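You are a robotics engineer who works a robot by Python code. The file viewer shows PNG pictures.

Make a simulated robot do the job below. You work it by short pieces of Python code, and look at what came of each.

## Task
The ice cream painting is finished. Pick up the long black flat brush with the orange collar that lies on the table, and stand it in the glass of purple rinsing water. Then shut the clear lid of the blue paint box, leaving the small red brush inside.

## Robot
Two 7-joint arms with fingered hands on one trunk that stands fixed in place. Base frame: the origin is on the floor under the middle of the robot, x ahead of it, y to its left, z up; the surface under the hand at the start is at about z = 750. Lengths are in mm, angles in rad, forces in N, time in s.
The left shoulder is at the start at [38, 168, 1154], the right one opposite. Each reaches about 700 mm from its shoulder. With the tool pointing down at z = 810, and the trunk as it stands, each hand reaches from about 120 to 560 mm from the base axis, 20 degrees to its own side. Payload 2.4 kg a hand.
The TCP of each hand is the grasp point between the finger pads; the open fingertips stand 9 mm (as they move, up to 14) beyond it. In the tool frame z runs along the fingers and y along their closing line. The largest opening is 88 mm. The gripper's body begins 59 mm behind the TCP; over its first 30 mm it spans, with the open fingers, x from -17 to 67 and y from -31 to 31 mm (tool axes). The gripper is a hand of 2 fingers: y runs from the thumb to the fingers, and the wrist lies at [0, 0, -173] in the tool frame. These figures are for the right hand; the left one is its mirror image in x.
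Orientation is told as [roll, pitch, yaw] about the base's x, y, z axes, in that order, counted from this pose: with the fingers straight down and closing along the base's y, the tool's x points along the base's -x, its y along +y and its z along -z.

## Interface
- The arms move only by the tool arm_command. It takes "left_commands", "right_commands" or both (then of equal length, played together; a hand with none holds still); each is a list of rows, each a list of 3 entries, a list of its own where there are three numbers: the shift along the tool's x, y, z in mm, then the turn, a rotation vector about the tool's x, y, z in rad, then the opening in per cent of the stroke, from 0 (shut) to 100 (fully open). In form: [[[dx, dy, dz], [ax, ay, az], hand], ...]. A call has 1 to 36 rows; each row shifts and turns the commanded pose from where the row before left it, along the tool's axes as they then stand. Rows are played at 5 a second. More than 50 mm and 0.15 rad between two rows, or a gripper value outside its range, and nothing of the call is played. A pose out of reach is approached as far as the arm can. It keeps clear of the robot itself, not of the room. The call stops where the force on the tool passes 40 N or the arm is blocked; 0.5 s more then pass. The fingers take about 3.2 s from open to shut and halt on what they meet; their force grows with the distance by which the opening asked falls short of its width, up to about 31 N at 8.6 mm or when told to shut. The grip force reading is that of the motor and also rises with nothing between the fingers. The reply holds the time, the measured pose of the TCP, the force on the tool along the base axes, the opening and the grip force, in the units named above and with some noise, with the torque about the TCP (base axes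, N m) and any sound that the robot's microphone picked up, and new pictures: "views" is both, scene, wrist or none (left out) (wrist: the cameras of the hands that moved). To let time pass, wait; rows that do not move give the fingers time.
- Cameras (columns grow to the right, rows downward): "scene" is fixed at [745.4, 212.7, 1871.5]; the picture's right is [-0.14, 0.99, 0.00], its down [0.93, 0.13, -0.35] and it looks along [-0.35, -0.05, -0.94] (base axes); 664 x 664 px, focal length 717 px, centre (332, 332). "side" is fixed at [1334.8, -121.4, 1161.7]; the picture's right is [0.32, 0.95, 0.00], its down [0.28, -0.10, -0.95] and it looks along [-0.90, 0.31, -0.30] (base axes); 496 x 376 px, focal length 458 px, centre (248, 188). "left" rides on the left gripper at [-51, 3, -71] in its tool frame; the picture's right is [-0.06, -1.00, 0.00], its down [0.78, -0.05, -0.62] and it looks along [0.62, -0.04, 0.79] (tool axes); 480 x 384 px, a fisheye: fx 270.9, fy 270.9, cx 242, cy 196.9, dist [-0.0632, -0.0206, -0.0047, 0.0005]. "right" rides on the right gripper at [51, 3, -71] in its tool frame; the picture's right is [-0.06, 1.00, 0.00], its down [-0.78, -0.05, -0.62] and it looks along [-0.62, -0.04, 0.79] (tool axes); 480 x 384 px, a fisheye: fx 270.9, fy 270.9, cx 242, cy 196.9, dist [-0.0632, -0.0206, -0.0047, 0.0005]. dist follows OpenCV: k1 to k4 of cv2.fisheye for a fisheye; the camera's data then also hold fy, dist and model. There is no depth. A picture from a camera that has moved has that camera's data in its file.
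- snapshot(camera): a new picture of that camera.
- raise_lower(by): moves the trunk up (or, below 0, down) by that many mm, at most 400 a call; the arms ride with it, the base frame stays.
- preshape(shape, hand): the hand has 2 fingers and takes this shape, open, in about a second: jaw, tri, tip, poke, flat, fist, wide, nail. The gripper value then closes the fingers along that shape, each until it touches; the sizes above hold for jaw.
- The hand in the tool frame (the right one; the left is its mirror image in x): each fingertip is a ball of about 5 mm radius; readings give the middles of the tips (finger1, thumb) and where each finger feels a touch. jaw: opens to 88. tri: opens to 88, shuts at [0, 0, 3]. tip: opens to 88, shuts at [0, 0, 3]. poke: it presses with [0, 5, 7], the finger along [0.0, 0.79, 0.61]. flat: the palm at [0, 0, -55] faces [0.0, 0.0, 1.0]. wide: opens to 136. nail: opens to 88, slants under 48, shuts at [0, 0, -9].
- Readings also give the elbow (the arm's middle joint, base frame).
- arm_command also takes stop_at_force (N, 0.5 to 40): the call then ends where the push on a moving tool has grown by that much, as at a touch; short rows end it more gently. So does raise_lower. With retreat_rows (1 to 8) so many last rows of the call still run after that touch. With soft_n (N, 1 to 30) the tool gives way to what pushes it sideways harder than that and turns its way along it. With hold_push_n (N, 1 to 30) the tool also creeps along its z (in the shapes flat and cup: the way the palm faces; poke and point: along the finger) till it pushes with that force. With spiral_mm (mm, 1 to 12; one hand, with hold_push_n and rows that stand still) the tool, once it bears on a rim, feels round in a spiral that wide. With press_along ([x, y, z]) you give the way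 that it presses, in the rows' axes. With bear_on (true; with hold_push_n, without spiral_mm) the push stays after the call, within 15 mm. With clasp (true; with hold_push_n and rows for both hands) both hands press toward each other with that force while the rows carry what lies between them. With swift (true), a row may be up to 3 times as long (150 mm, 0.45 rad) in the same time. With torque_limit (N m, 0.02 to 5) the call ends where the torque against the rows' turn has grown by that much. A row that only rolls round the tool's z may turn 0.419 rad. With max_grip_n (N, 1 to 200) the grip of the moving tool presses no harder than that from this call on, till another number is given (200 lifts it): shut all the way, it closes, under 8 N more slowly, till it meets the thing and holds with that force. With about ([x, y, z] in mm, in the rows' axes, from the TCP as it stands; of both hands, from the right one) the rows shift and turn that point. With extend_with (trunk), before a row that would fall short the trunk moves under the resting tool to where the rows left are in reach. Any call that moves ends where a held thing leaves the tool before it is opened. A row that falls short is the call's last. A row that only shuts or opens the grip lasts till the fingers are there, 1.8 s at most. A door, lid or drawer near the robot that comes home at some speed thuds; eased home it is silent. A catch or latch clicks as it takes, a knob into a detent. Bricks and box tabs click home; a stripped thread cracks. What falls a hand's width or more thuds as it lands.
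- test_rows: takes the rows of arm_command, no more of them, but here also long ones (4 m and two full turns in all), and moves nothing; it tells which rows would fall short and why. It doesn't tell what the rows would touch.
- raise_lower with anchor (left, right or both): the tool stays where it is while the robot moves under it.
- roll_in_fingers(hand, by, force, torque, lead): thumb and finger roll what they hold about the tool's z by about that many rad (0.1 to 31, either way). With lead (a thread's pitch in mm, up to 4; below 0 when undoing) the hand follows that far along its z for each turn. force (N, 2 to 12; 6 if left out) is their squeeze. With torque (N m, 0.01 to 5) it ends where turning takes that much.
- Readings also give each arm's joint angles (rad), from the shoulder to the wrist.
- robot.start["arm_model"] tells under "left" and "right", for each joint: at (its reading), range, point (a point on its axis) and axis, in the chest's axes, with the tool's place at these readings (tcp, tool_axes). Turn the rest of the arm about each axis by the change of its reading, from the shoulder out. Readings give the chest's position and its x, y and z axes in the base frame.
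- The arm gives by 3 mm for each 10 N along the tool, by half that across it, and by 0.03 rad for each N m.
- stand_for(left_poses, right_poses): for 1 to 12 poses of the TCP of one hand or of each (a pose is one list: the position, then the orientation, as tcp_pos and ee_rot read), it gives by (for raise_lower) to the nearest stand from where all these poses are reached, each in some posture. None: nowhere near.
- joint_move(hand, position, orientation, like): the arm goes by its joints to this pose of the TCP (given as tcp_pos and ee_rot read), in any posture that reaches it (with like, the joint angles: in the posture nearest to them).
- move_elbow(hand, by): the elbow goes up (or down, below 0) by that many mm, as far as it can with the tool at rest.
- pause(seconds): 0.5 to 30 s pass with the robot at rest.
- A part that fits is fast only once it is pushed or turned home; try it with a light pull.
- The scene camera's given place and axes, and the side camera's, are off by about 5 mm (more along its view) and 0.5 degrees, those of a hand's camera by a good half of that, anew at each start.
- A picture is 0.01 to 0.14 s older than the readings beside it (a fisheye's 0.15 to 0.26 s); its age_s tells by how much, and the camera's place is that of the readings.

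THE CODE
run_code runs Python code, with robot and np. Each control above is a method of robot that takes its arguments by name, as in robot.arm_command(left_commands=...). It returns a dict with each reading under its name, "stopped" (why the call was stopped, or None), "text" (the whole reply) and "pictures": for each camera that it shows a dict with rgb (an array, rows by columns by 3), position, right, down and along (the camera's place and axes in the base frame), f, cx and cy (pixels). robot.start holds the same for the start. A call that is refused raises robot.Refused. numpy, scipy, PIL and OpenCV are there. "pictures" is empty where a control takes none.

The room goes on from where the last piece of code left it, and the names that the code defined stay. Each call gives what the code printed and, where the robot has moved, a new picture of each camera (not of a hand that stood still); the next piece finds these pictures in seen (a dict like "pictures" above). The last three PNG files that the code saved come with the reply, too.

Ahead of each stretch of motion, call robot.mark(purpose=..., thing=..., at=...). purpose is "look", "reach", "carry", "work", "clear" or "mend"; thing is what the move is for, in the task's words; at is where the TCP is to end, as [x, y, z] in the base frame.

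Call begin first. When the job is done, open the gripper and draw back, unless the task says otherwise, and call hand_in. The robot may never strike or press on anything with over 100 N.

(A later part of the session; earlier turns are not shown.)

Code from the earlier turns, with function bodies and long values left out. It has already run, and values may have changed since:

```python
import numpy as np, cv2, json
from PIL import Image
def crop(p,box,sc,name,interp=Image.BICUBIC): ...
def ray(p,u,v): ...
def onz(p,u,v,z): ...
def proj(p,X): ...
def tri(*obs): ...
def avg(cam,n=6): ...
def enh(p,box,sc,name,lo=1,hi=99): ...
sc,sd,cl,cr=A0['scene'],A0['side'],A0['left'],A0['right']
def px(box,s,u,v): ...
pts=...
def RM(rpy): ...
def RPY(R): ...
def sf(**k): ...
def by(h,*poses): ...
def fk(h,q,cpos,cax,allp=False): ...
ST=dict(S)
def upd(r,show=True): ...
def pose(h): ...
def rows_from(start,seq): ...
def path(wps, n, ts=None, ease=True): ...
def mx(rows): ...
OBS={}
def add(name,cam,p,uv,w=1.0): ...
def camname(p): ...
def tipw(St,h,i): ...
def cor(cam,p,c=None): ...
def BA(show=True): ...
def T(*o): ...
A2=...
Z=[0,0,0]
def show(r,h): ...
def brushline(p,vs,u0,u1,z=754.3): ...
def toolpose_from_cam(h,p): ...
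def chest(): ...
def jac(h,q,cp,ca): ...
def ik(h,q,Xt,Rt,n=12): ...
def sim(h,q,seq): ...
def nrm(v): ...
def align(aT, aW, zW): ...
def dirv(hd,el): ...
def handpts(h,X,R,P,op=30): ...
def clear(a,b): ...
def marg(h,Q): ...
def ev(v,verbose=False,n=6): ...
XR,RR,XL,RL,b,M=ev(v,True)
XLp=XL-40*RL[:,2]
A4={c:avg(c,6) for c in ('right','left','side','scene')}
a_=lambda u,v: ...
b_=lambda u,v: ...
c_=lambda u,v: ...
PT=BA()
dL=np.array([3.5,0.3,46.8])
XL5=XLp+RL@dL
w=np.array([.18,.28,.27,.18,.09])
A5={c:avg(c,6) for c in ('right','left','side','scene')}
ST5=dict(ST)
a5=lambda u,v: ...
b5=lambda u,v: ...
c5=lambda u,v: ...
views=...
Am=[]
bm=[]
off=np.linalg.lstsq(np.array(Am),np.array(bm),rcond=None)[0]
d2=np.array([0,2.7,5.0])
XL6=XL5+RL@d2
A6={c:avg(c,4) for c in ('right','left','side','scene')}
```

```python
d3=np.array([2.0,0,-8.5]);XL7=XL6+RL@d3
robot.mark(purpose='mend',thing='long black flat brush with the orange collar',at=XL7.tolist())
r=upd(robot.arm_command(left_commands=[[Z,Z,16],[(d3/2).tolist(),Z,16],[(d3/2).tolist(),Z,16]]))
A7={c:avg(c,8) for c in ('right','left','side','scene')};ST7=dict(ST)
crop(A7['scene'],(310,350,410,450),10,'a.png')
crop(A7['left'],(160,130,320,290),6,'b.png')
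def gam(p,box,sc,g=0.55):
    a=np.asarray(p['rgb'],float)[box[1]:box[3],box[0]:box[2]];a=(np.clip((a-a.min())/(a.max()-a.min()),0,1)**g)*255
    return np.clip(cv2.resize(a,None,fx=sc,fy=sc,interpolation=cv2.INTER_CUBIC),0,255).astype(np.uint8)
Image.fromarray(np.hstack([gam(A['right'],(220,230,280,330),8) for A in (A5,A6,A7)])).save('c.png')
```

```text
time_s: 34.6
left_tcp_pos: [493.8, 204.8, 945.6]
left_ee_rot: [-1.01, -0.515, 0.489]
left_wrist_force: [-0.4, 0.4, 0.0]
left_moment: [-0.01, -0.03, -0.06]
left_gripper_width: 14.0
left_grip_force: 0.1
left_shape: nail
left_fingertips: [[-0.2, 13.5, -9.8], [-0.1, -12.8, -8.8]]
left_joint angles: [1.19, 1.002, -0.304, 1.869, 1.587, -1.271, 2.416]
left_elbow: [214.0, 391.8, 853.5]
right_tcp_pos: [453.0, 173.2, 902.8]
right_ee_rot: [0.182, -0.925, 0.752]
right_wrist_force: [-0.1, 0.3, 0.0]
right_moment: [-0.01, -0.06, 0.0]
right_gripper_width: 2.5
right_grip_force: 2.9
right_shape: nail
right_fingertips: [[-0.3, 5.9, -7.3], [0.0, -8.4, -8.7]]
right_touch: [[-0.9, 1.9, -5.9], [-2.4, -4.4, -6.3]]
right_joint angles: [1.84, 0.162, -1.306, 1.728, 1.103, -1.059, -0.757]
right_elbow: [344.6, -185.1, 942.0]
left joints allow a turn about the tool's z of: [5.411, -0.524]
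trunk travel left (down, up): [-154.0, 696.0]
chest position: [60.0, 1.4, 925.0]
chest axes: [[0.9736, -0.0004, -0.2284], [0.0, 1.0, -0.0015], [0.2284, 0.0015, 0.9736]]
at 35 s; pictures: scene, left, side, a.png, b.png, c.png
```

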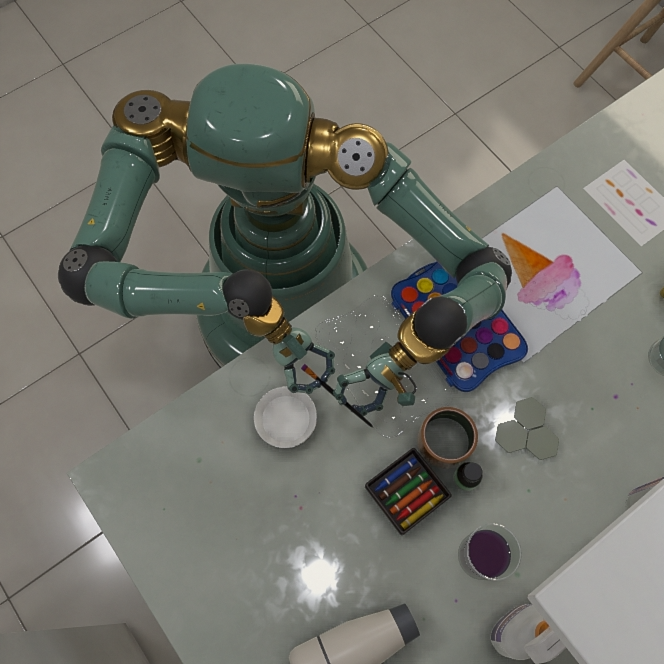

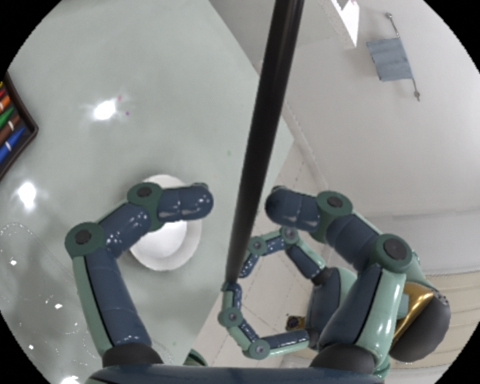

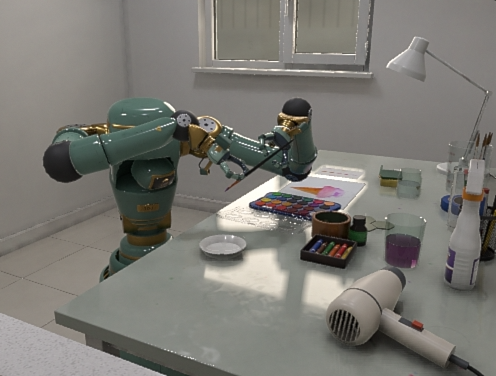

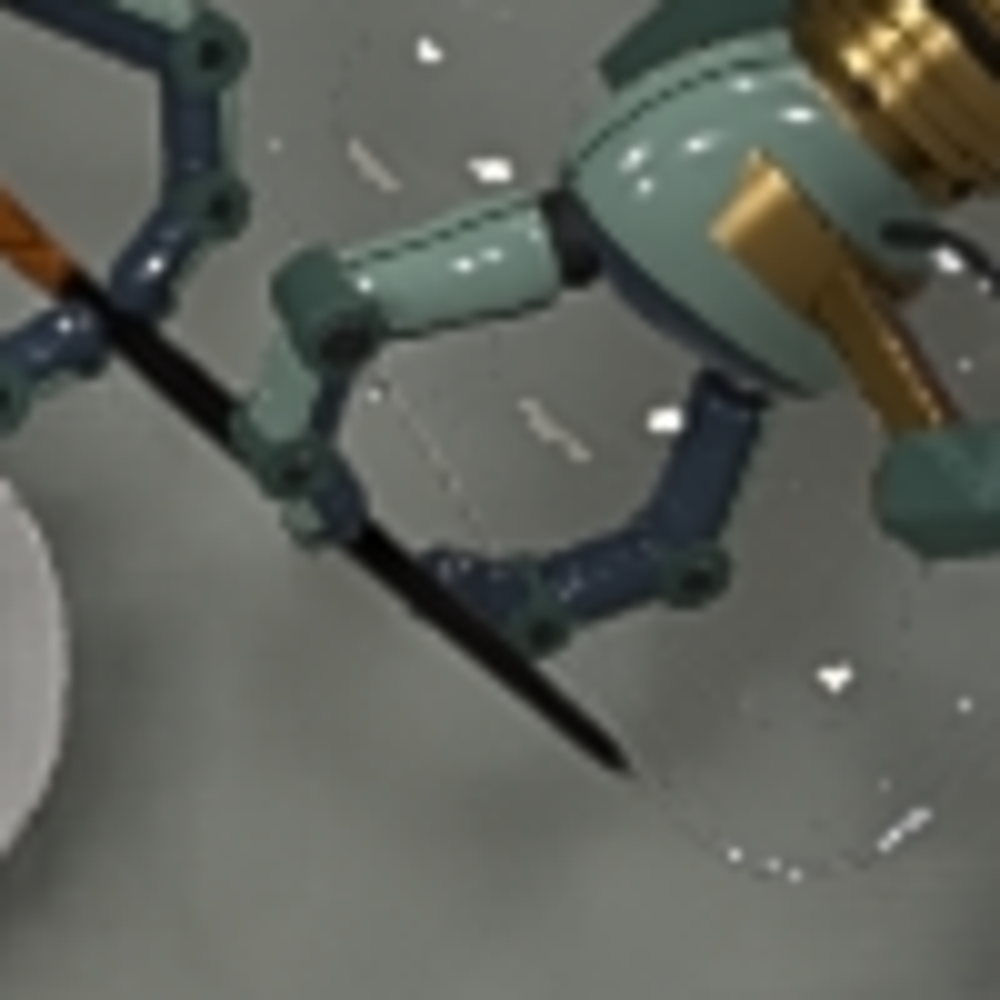

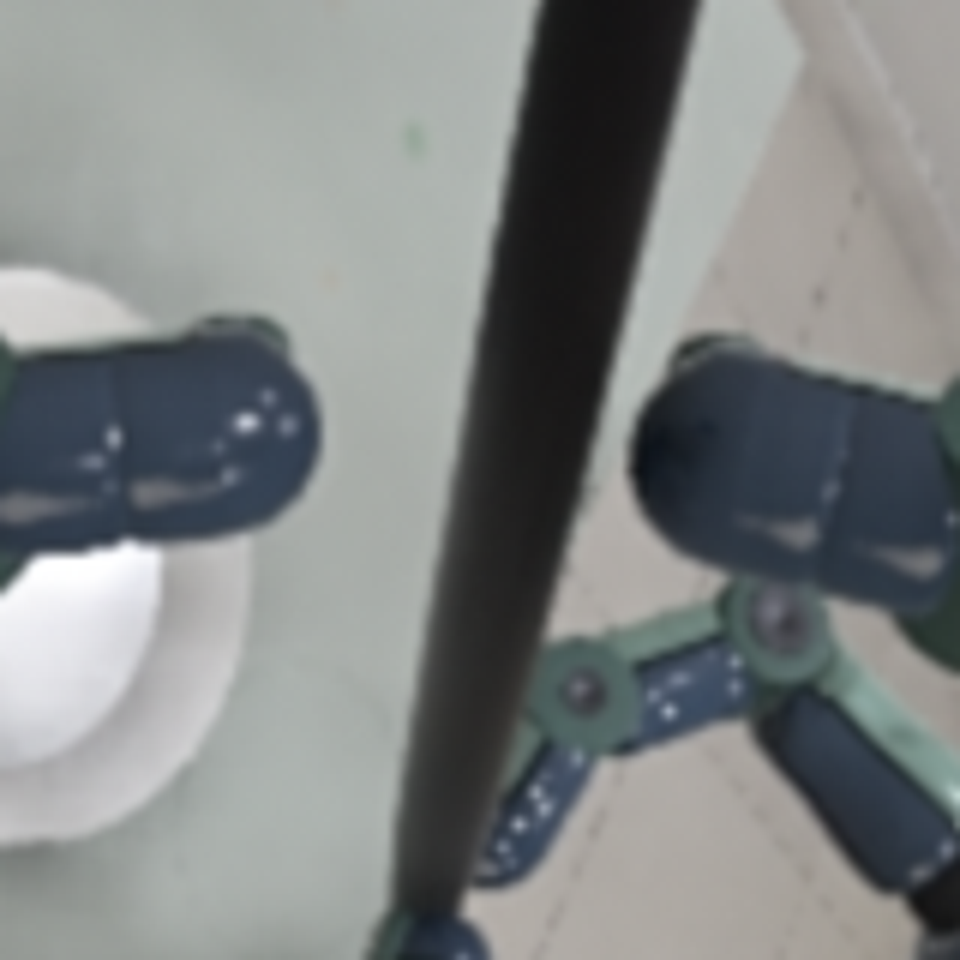

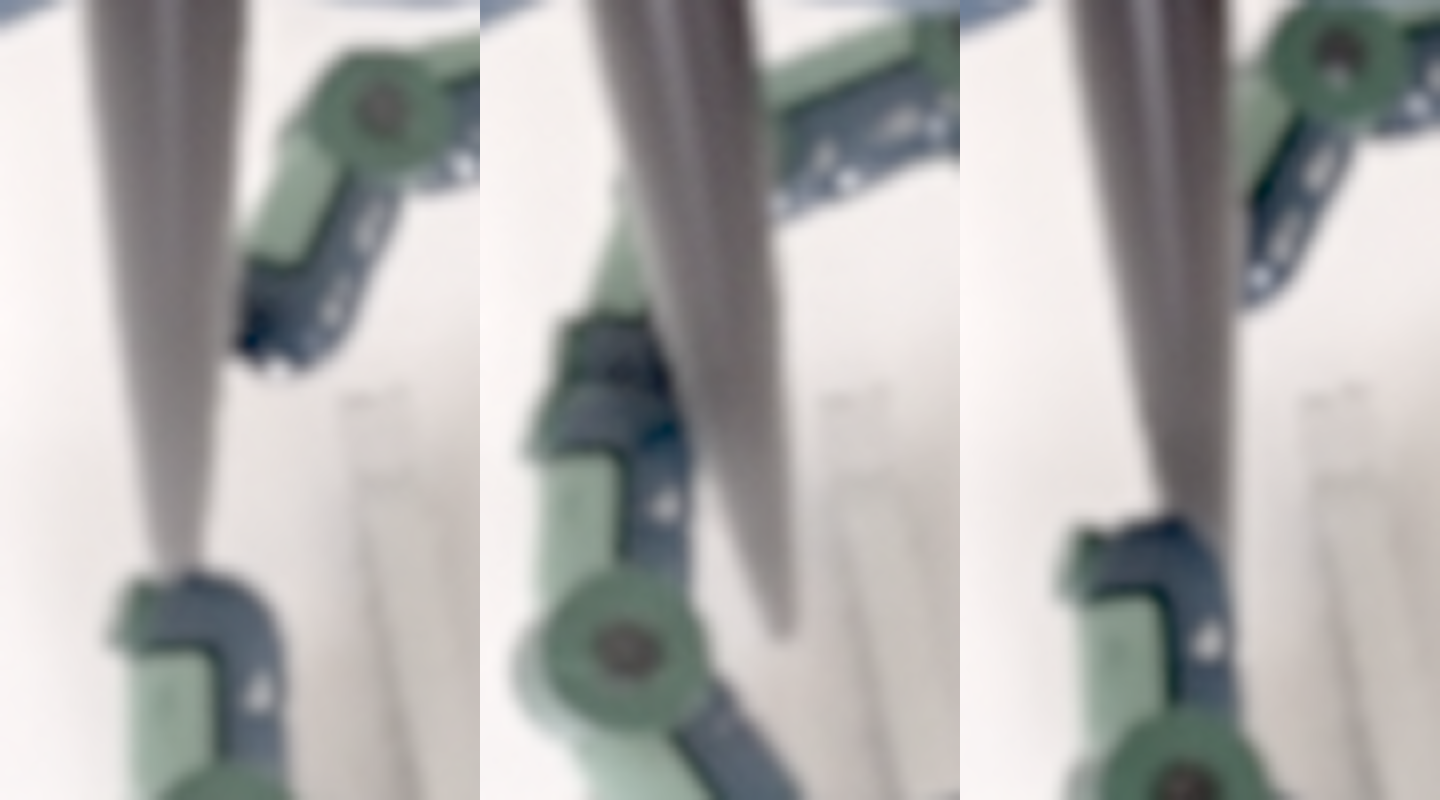

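```python
A8={c:avg(c,6) for c in ('right','left','side','scene')}
print({c:A8[c]['age_s'] for c in A8},{c:A7[c]['age_s'] for c in A8})
print({c:np.abs(cv2.GaussianBlur(A8[c]['rgb']-A7[c]['rgb'],(0,0),1.5)).max() for c in A8})
Image.fromarray(np.hstack([gam(A['right'],(220,230,280,330),8) for A in (A7,A8)])).save('c.png')
```

```text
{'right': 0.211, 'left': 0.208, 'side': 0.104, 'scene': 0.094} {'right': 0.211, 'left': 0.208, 'side': 0.104, 'scene': 0.094}
{'right': np.float64(1.6865204151042532), 'left': np.float64(2.9040271437109357), 'side': np.float64(0.5781364813789689), 'scene': np.float64(0.6347969110944438)}
at 35 s; pictures: c.png
```

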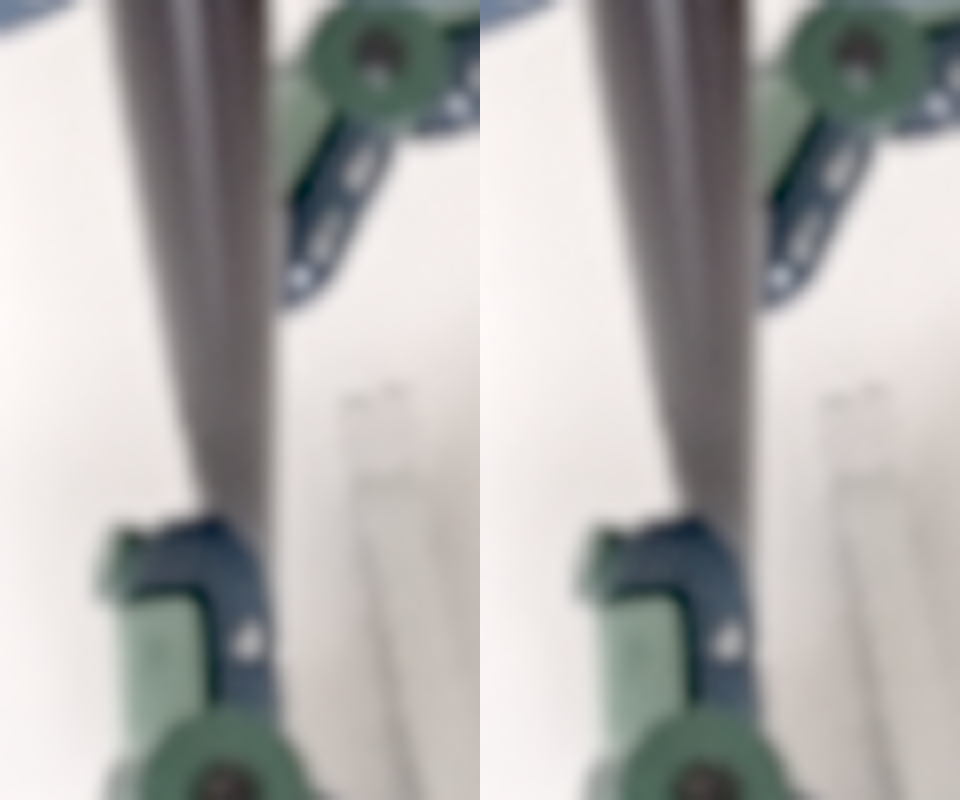

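```python
r=upd(robot.pause(seconds=0.5))
A8={c:avg(c,6) for c in ('right','left','side','scene')};ST8=dict(ST)
print({c:np.abs(cv2.GaussianBlur(A8[c]['rgb']-A7[c]['rgb'],(0,0),1.5)).max() for c in A8})
Image.fromarray(np.hstack([gam(A['right'],(220,230,280,330),8) for A in (A6,A7,A8)])).save('c.png')
crop(A8['scene'],(310,350,410,450),10,'a.png')
crop(A8['left'],(160,130,320,290),6,'b.png')
```

```text
time_s: 35.1
left_tcp_pos: [494.0, 204.8, 945.7]
left_ee_rot: [-1.01, -0.515, 0.489]
left_wrist_force: [0.7, -0.2, 0.1]
left_mean force: [-0.16, -0.11, 0.27]
left_moment: [-0.01, 0.04, -0.01]
left_gripper_width: 14.0
left_grip_force: 0.1
left_shape: nail
left_fingertips: [[-0.2, 13.5, -9.8], [-0.1, -12.8, -8.8]]
left_joint angles: [1.19, 1.0, -0.304, 1.869, 1.587, -1.271, 2.416]
left_elbow: [216.6, 390.3, 854.4]
right_tcp_pos: [453.1, 173.1, 902.7]
right_ee_rot: [0.183, -0.924, 0.752]
right_wrist_force: [1.1, -0.7, 0.8]
right_mean force: [-0.09, -0.04, -0.12]
right_moment: [-0.01, -0.02, -0.01]
right_gripper_width: 2.5
right_grip_force: 3.5
right_shape: nail
right_fingertips: [[-0.3, 5.9, -7.3], [0.0, -8.4, -8.7]]
right_touch: [[-1.3, 2.1, -6.2], [-2.1, -4.6, -6.0]]
right_joint angles: [1.84, 0.162, -1.306, 1.728, 1.103, -1.059, -0.756]
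right_elbow: [344.6, -185.1, 942.0]
trunk travel left (down, up): [-154.0, 696.0]
chest position: [60.1, 1.4, 924.9]
chest axes: [[0.9736, -0.0003, -0.2284], [0.0, 1.0, -0.0015], [0.2284, 0.0014, 0.9736]]
{'right': np.float64(75.57465790545639), 'left': np.float64(93.42176369728732), 'side': np.float64(32.65179759271096), 'scene': np.float64(15.603154204224111)}
at 35 s; pictures: scene, side, c.png, a.png, b.png
```

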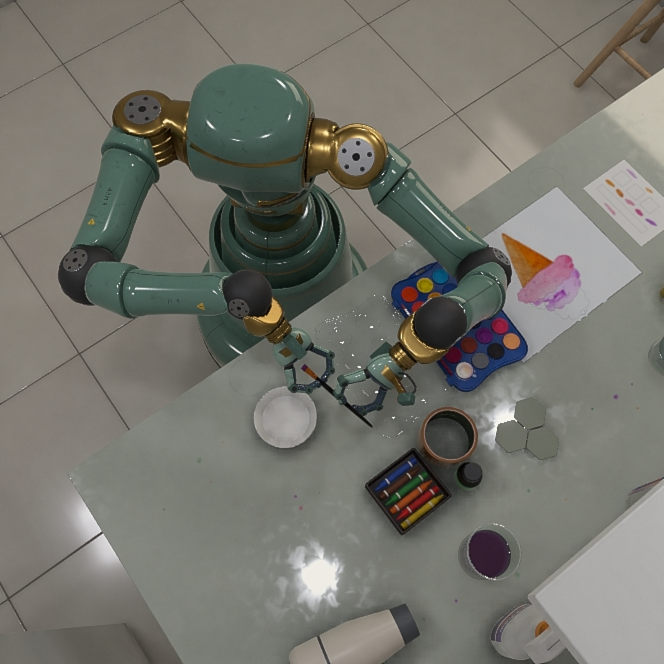

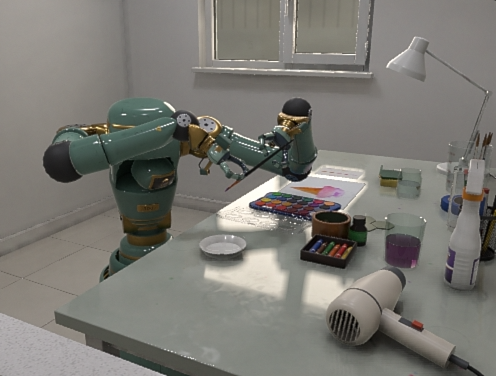

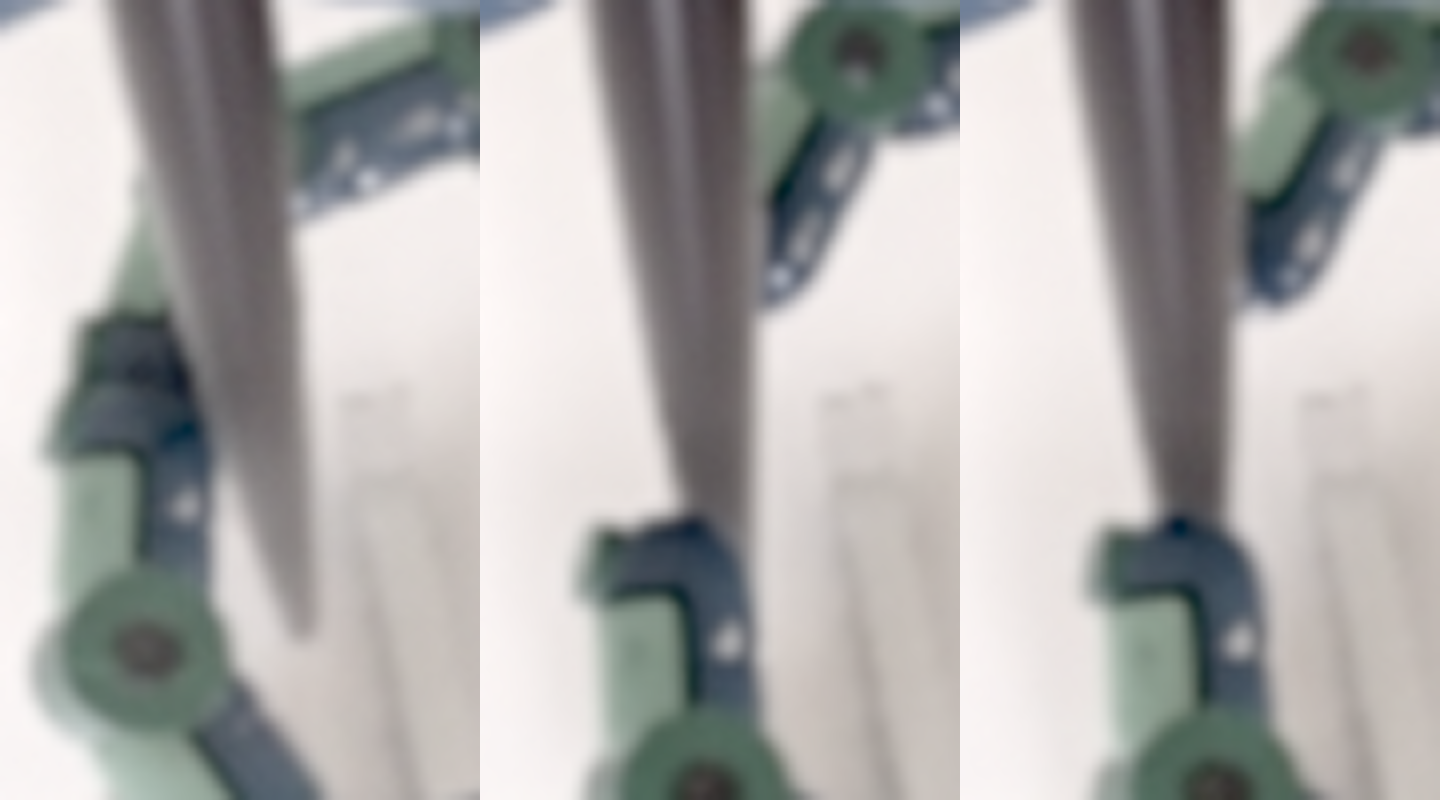

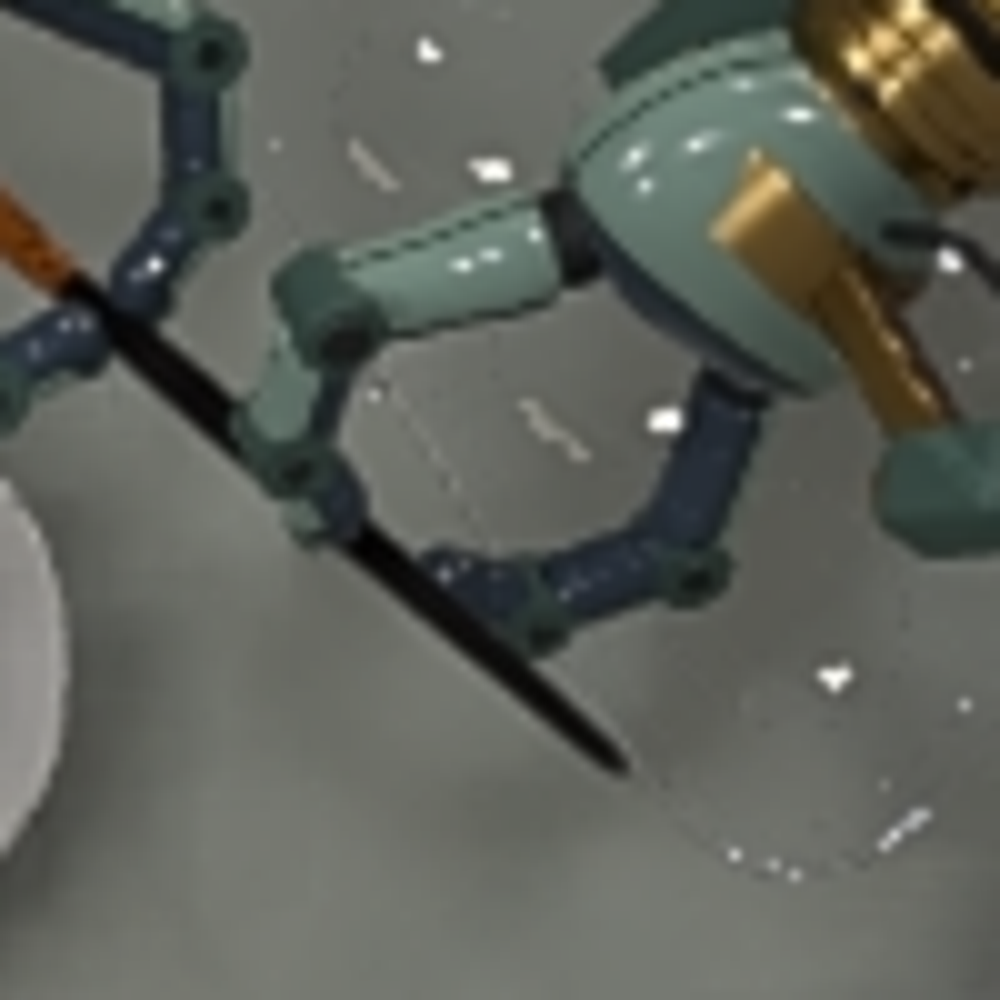

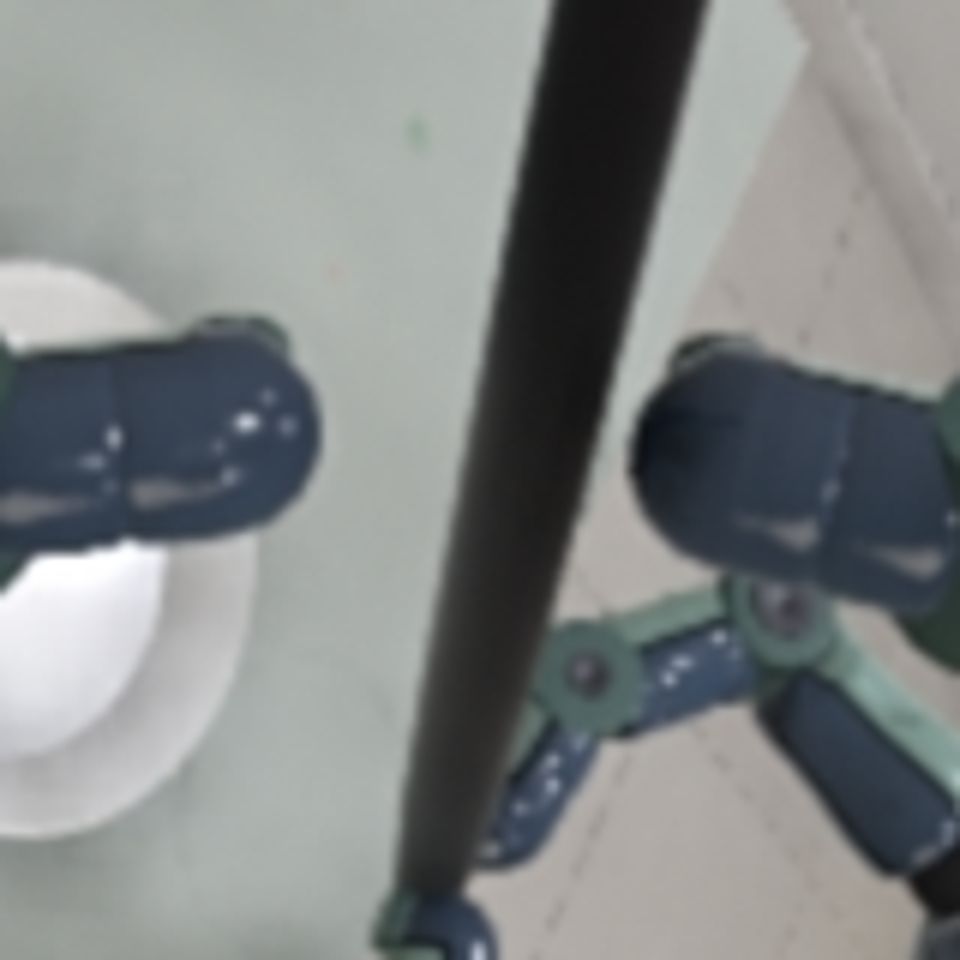

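```python
d4=np.array([0,-2.3,0.]);XL8=XL7+RL@d4
robot.mark(purpose='reach',thing='long black flat brush with the orange collar',at=XL8.tolist())
r=upd(robot.arm_command(left_commands=[[d4.tolist(),Z,16],[Z,Z,0],[Z,Z,0],[Z,Z,0],[Z,Z,0]],max_grip_n=5))
A9={c:avg(c,4) for c in ('right','left','side','scene')}
crop(A9['scene'],(310,350,410,450),10,'a.png')
crop(A9['left'],(160,130,320,290),6,'b.png')
Image.fromarray(gam(A9['right'],(200,170,300,330),6)).save('c.png')
```

```text
time_s: 36.9
left_tcp_pos: [493.9, 204.0, 947.6]
left_ee_rot: [-1.01, -0.515, 0.489]
left_wrist_force: [0.6, 0.3, 0.5]
left_mean force: [-0.06, 0.11, 0.01]
left_moment: [0.01, 0.0, -0.02]
left_gripper_width: 3.4
left_grip_force: 4.7
left_shape: nail
left_fingertips: [[-0.2, 5.9, -9.1], [-0.1, -7.0, -9.5]]
left_touch: [[-0.2, 3.0, -8.0], [0.5, -4.3, -8.7]]
left_joint angles: [1.201, 0.998, -0.307, 1.869, 1.585, -1.274, 2.421]
left_elbow: [218.9, 392.1, 855.4]
right_tcp_pos: [453.1, 173.1, 902.8]
right_ee_rot: [0.181, -0.923, 0.753]
right_wrist_force: [0.0, 0.4, -0.5]
right_mean force: [-0.11, -0.05, -0.01]
right_moment: [0.0, 0.01, -0.03]
right_gripper_width: 3.2
right_grip_force: 3.3
right_shape: nail
right_fingertips: [[-0.3, 5.9, -7.3], [0.0, -8.4, -8.7]]
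right_touch: [[-1.8, 2.4, -4.7], [-0.3, -3.8, -5.8]]
right_joint angles: [1.84, 0.162, -1.306, 1.728, 1.103, -1.059, -0.757]
right_elbow: [344.6, -185.1, 942.0]
left joints allow a turn about the tool's z of: [5.411, -0.524]
trunk travel left (down, up): [-154.0, 696.0]
chest position: [60.1, 1.4, 924.9]
chest axes: [[0.9736, -0.0003, -0.2285], [0.0, 1.0, -0.0015], [0.2285, 0.0014, 0.9736]]
at 37 s; pictures: scene, left, side, a.png, b.png, c.png
```

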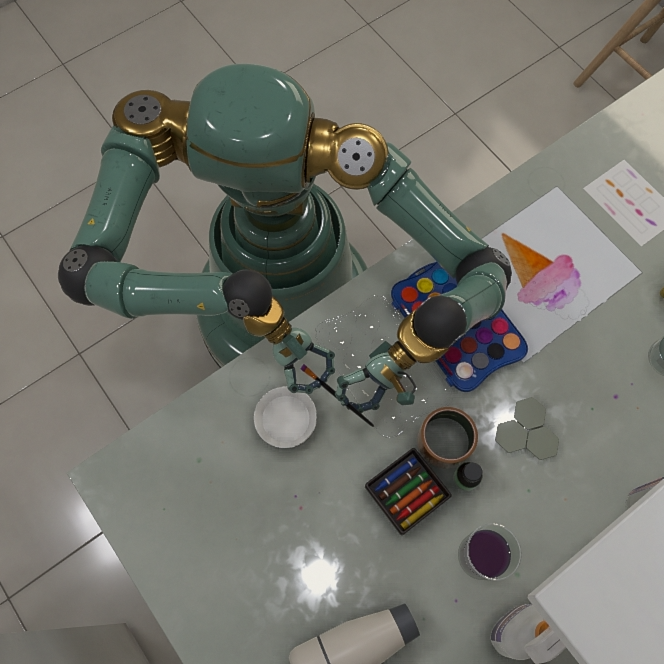

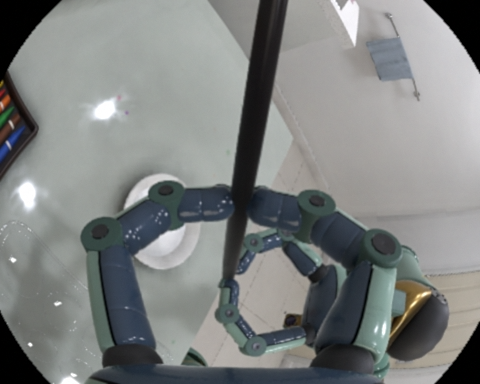

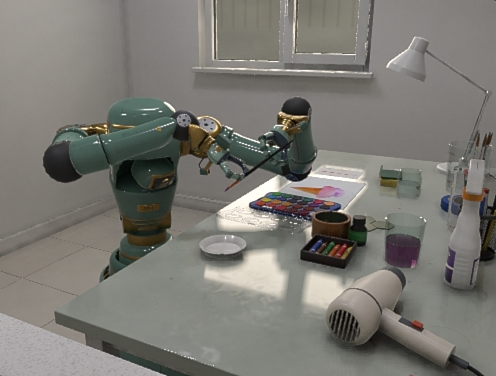

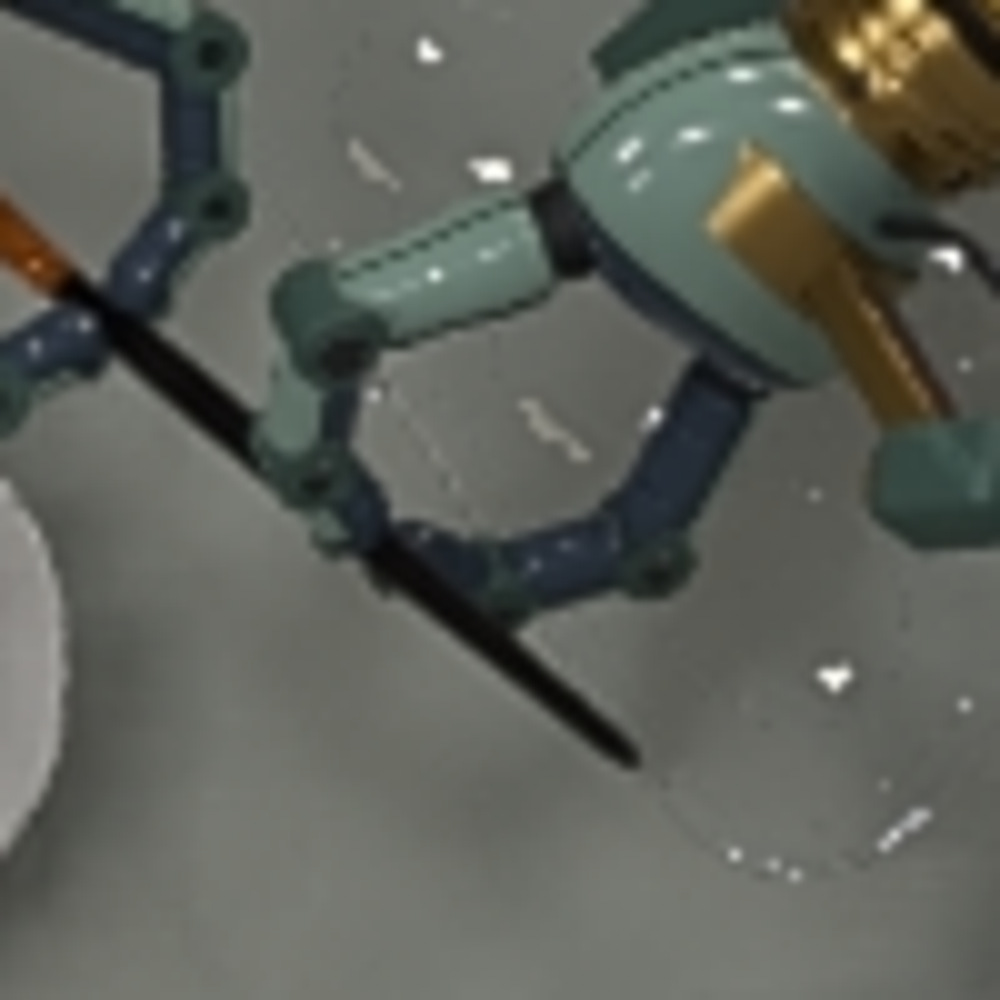

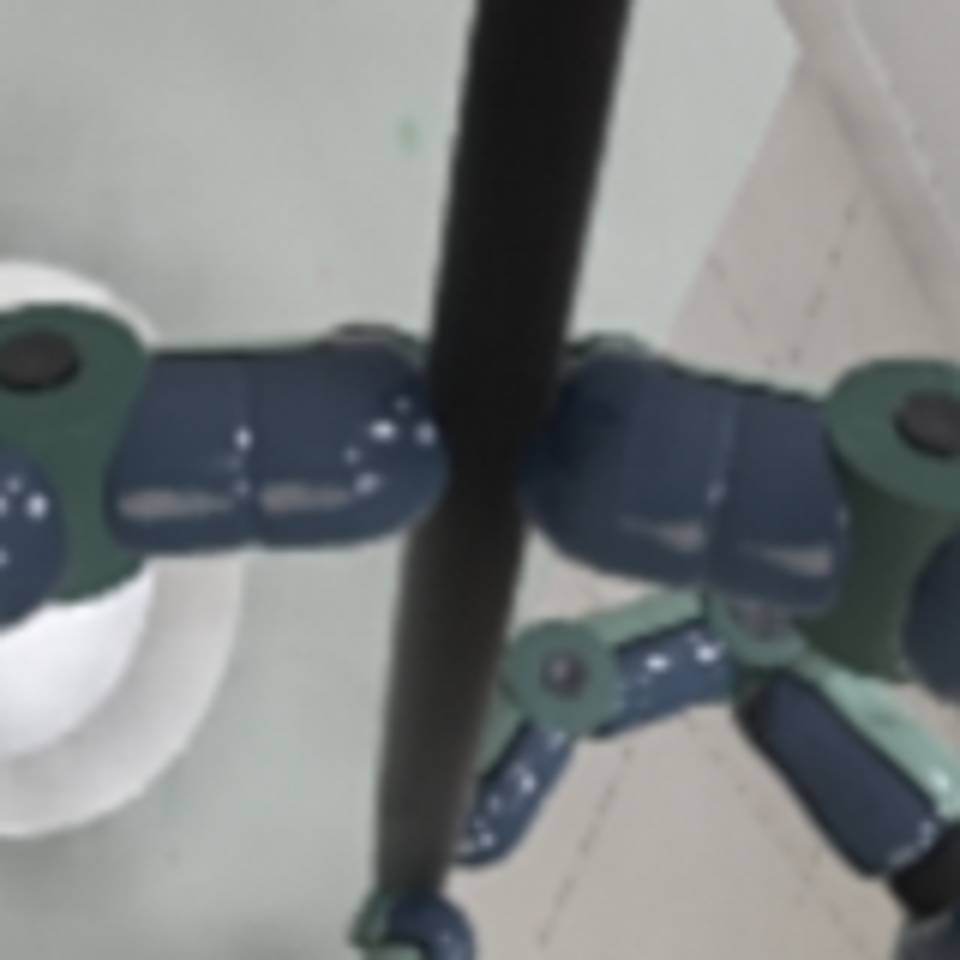

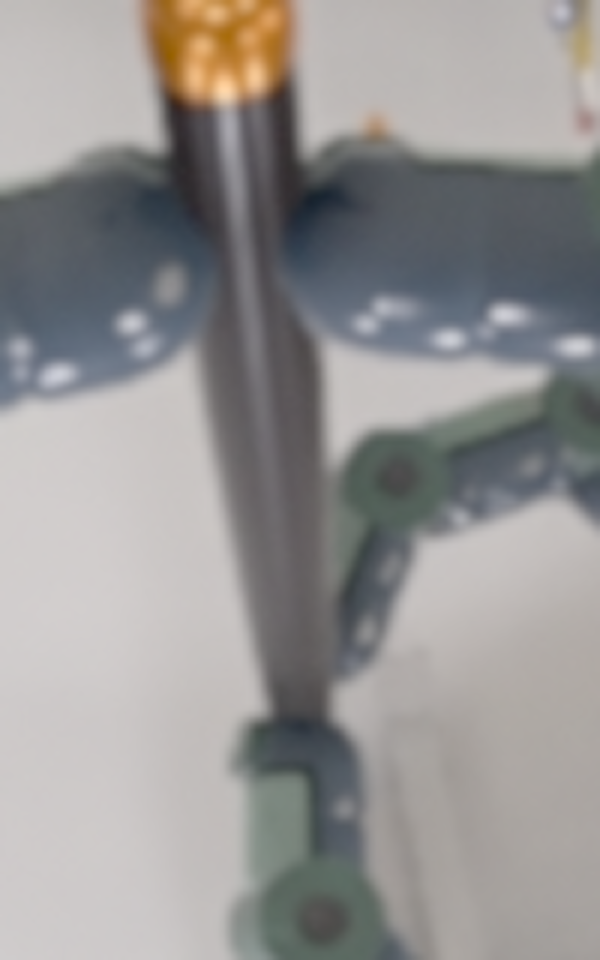

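```python
XRb=XR-36*RR[:,2]
robot.mark(purpose='clear',thing='long black flat brush with the orange collar',at=XRb.tolist())
r=upd(robot.arm_command(right_commands=[[Z,Z,22],[[0,0,-8],Z,28],[[0,0,-16],Z,34],[[0,0,-12],Z,40],[Z,Z,40]]))
A10={c:avg(c,4) for c in ('right','left','side','scene')}
crop(A10['scene'],(280,340,400,460),8,'a.png')
crop(A10['side'],(200,110,320,210),8,'b.png')
crop(A10['right'],(160,40,340,220),5,'c.png')
```

```text
time_s: 39.1
left_tcp_pos: [493.9, 204.1, 947.5]
left_ee_rot: [-1.01, -0.515, 0.489]
left_wrist_force: [-0.1, -0.6, -0.5]
left_moment: [-0.01, -0.01, -0.03]
left_gripper_width: 3.4
left_grip_force: 5.7
left_shape: nail
left_fingertips: [[-0.2, 5.9, -9.1], [-0.1, -7.0, -9.5]]
left_touch: [[-0.4, 2.8, -8.5], [0.6, -2.7, -8.7]]
left_joint angles: [1.199, 0.998, -0.307, 1.869, 1.585, -1.274, 2.421]
left_elbow: [218.9, 392.1, 855.4]
right_tcp_pos: [437.2, 149.0, 922.5]
right_ee_rot: [0.181, -0.923, 0.753]
right_wrist_force: [-0.6, 0.7, 0.0]
right_moment: [-0.01, -0.02, 0.01]
right_gripper_width: 33.8
right_grip_force: 0.0
right_shape: nail
right_fingertips: [[-0.1, 23.5, -7.9], [-0.4, -23.8, -9.1]]
right_joint angles: [1.874, 0.243, -1.257, 1.84, 1.155, -1.115, -0.733]
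right_elbow: [342.0, -206.0, 950.6]
right joints allow a turn about the tool's z of: [4.363, -2.443]
trunk travel left (down, up): [-154.0, 696.0]
chest position: [60.0, 1.3, 924.9]
chest axes: [[0.9736, -0.0003, -0.2284], [0.0, 1.0, -0.0014], [0.2284, 0.0013, 0.9736]]
at 39 s; pictures: scene, right, side, a.png, b.png, c.png
```

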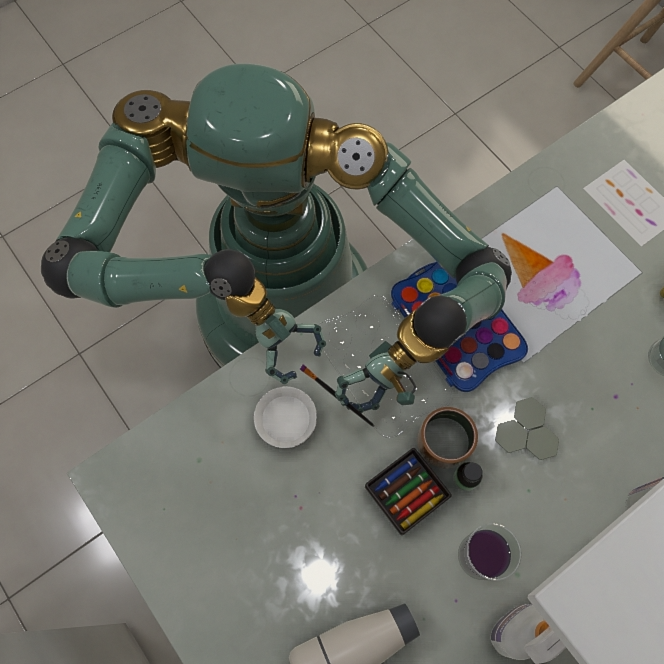

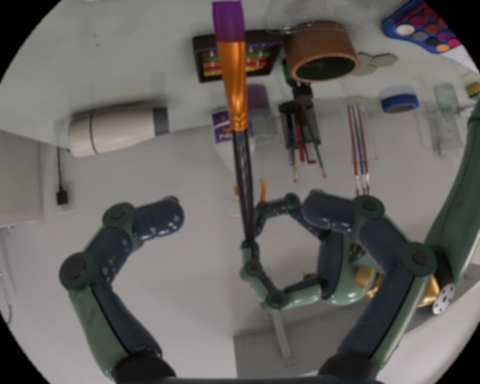

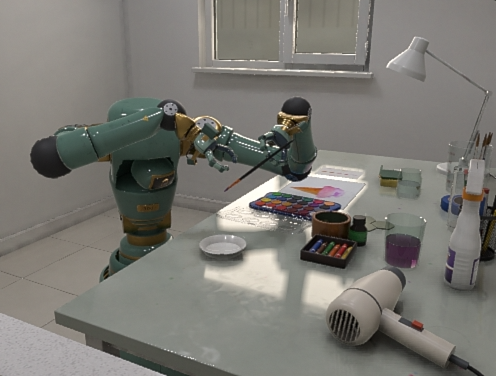

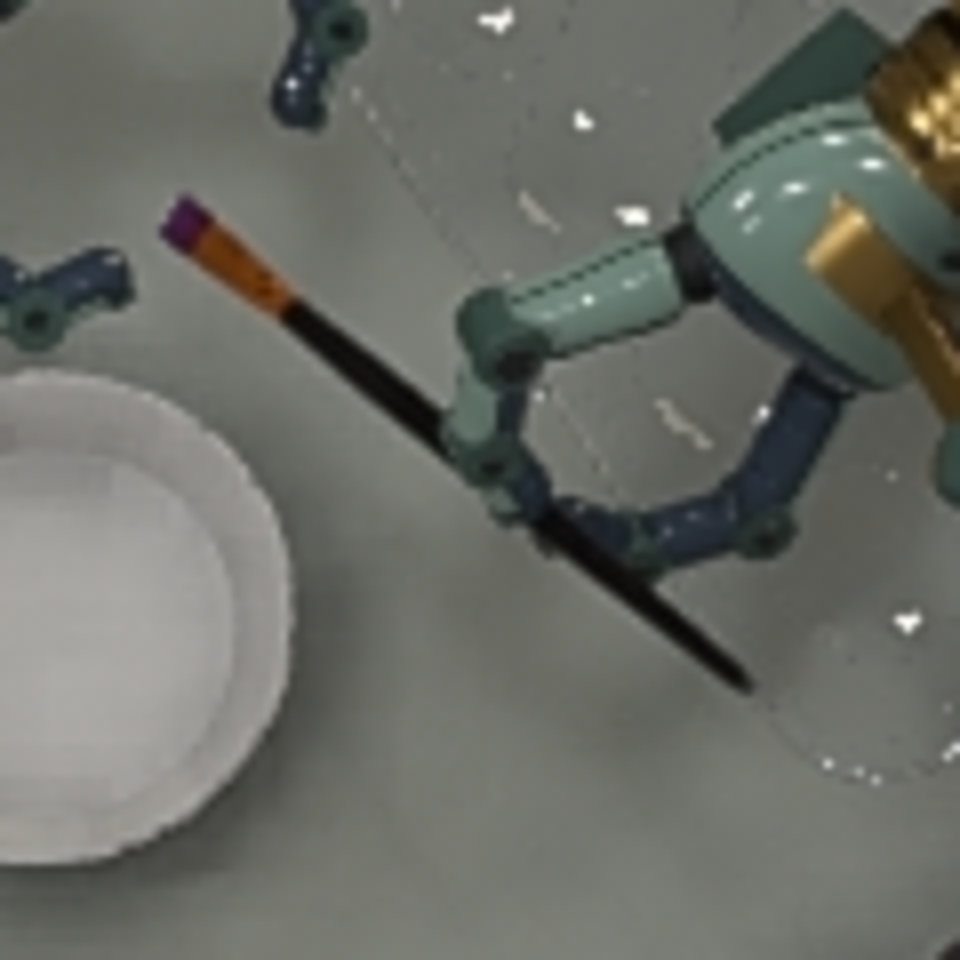

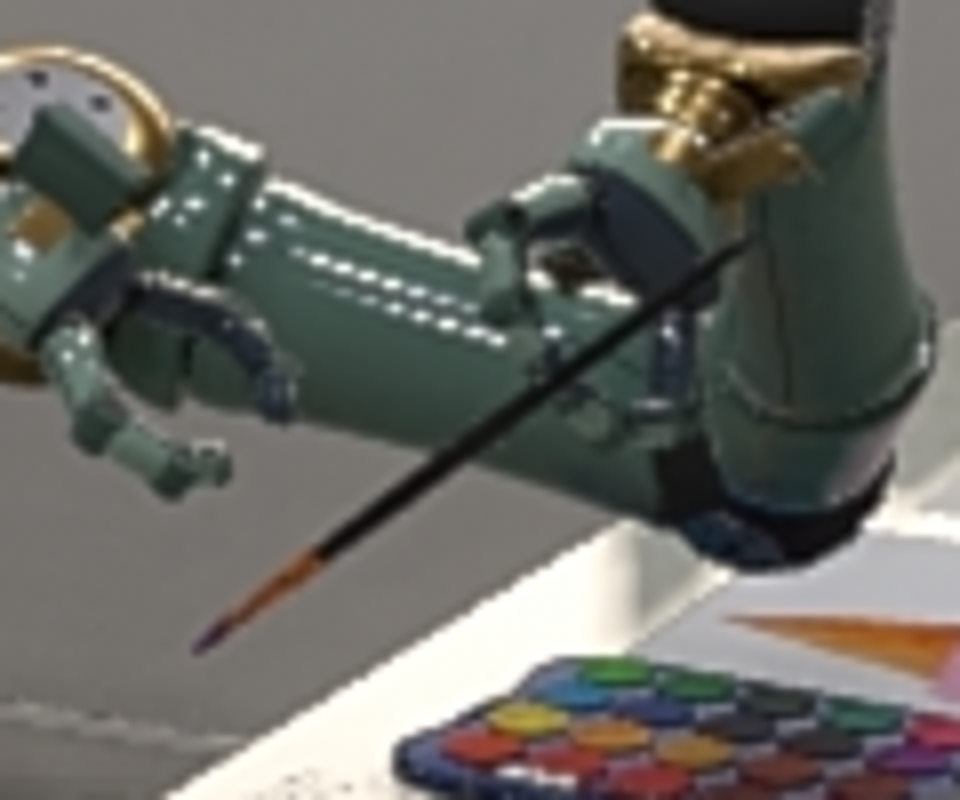

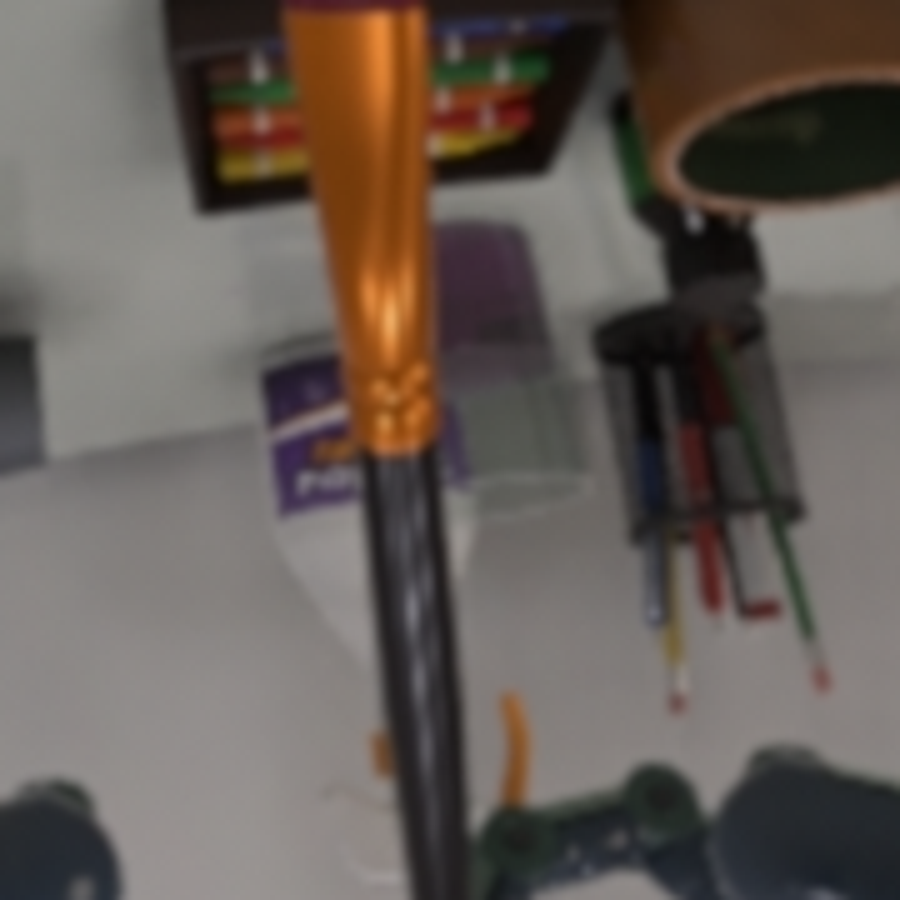

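```python
stale={id(A2['right']),id(A4['right']),id(A4['left'])}
for k in OBS: OBS[k]=[o for o in OBS[k] if id(o[1]) not in stale]
ST10=dict(ST)
a_=lambda u,v:px((280,340),8,u,v);b_=lambda u,v:px((200,110),8,u,v);c_=lambda u,v:px((160,40),5,u,v)
add('tip10','scene',A10['scene'],a_(171,213));add('tip10','side',A10['side'],b_(192,656))
add('col10','scene',A10['scene'],a_(289,308));add('col10','side',A10['side'],b_(320,556));add('col10','right',A10['right'],c_(399,436),0.4)
add('end10','scene',A10['scene'],a_(754,692));add('end10','side',A10['side'],b_(748,240))
def spot(p,uv,rad=4):
    u,v=int(uv[0]),int(uv[1]);a=p['rgb'][v-rad:v+rad+1,u-rad:u+rad+1].astype(float);a=a/a.sum(2,keepdims=True)
    d=np.linalg.norm(a-np.median(a,axis=(0,1)),axis=2);w=np.clip(d-0.5*d.max(),0,None);yy,xx=np.mgrid[-rad:rad+1,-rad:rad+1]
    return (u+.5+(w*xx).sum()/w.sum(),v+.5+(w*yy).sum()/w.sum()),d.max()
for k in ('sp_p','sp_r','greenspot','gs2'):
    for c in ('left','right'):
        uv=proj(cor(c,A10[c]),PT[k])[0]
        if 6<uv[0]<474 and 6<uv[1]<378:
            s_,d=spot(A10[c],uv);print(k,c,uv,np.array(s_),round(d,3))
            if d>0.025 and np.linalg.norm(uv-s_)<3.5 and (k,c) in (('sp_p','left'),('sp_p','right'),('sp_r','right'),('greenspot','left')): add(k,c,A10[c],s_)
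PT=BA()
for k in('tip10','col10','end10'): print(k,'inL',RL.T@(PT[k]-XL8))
print(np.linalg.norm(PT['end10']-PT['tip10']),XL8)
GL=T(('scene',sc,pts['glassrim'][0][1:]),('side',sd,pts['glassrim'][1][1:]))[0];print(GL)
def circ(c,r,n=60): t=np.linspace(0,2*np.pi,n);return np.array(c)+np.c_[r*np.cos(t),r*np.sin(t),0*t]
def over(c,p,box,s,curves,g=1.0):
    im=gam(p,box,s,g).copy();q=cor(c,p)
    for i,C in enumerate(curves):
        for uv in (proj(q,C)-box[:2])*s: cv2.circle(im,(int(uv[0]),int(uv[1])),1,[(255,0,0),(0,255,0),(0,128,255),(255,255,0)][i%4],-1)
    return im
cv=[circ(GL,39.5),circ([GL[0],GL[1],750.6],34)]
Image.fromarray(np.hstack([over('scene',sc,(450,515,530,595),7,cv),over('side',A10['side'],(370,200,440,280),7,cv),over('right',A10['right'],(220,70,290,150),7,cv)])).save('a.png')
```

```text
sp_p left [128.225 113.477] [126.51  112.801] 0.05
sp_p right [93.379 33.127] [94.707 35.662] 0.035
sp_r left [120.631  98.773] [119.029  97.901] 0.04
sp_r right [96.568 42.468] [97.855 45.026] 0.034
greenspot left [228.785 153.307] [228.094 152.344] 0.013
gs2 left [175.059 342.293] [173.293 342.079] 0.013
rms 0.8345254134558827 4.184933217275306
scene [ 4.706 -7.508 -3.849] [ 0.249  0.28  -0.361]
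side [-1.1   -5.45  -1.187] [ 0.005 -0.272 -0.199]
left [0.104 0.479 0.621] [0.227 0.241 0.534]
right [-0.919 -2.764  1.942] [-0.029 -0.197 -0.152]
tip [556.722 -24.138 754.097]
collar_end [603.175 -39.536 756.94 ]
end [744.619 -90.396 753.353]
corner [ 609.827 -211.644  748.501]
greenspot [558.339 -13.245 750.219]
cap [525.789 405.217 810.718]
ro [230.034 284.605 758.738]
wh [352.433 387.691 758.717]
ye [209.385 309.312 758.802]
gr [167.522 358.682 758.071]
pe [290.346 461.939 758.189]
pi [265.485 441.724 757.135]
oc [258.386 350.707 758.853]
gy [331.721 412.667 758.556]
pu [286.338 416.531 757.585]
cy [188.314 333.887 758.503]
gs2 [324.06  113.392 752.274]
end4 [530.328 242.335 985.561]
tip4 [411.716 133.388 864.843]
col4 [440.271 158.279 892.497]
sp_p [592.038 147.705 751.253]
sp_r [607.481 157.858 752.327]
tip10 [417.489 131.452 862.815]
col10 [443.875 158.855 899.796]
end10 [523.067 245.403 990.616]
tip10 inL [130.235   3.606  34.679]
col10 inL [80.521 -2.274 17.109]
end10 inL [-60.492  -2.191 -28.994]
201.15833705131217 [495.166 204.002 945.758]
[639.656 436.743 843.65 ]
at 39 s; pictures: a.png
```

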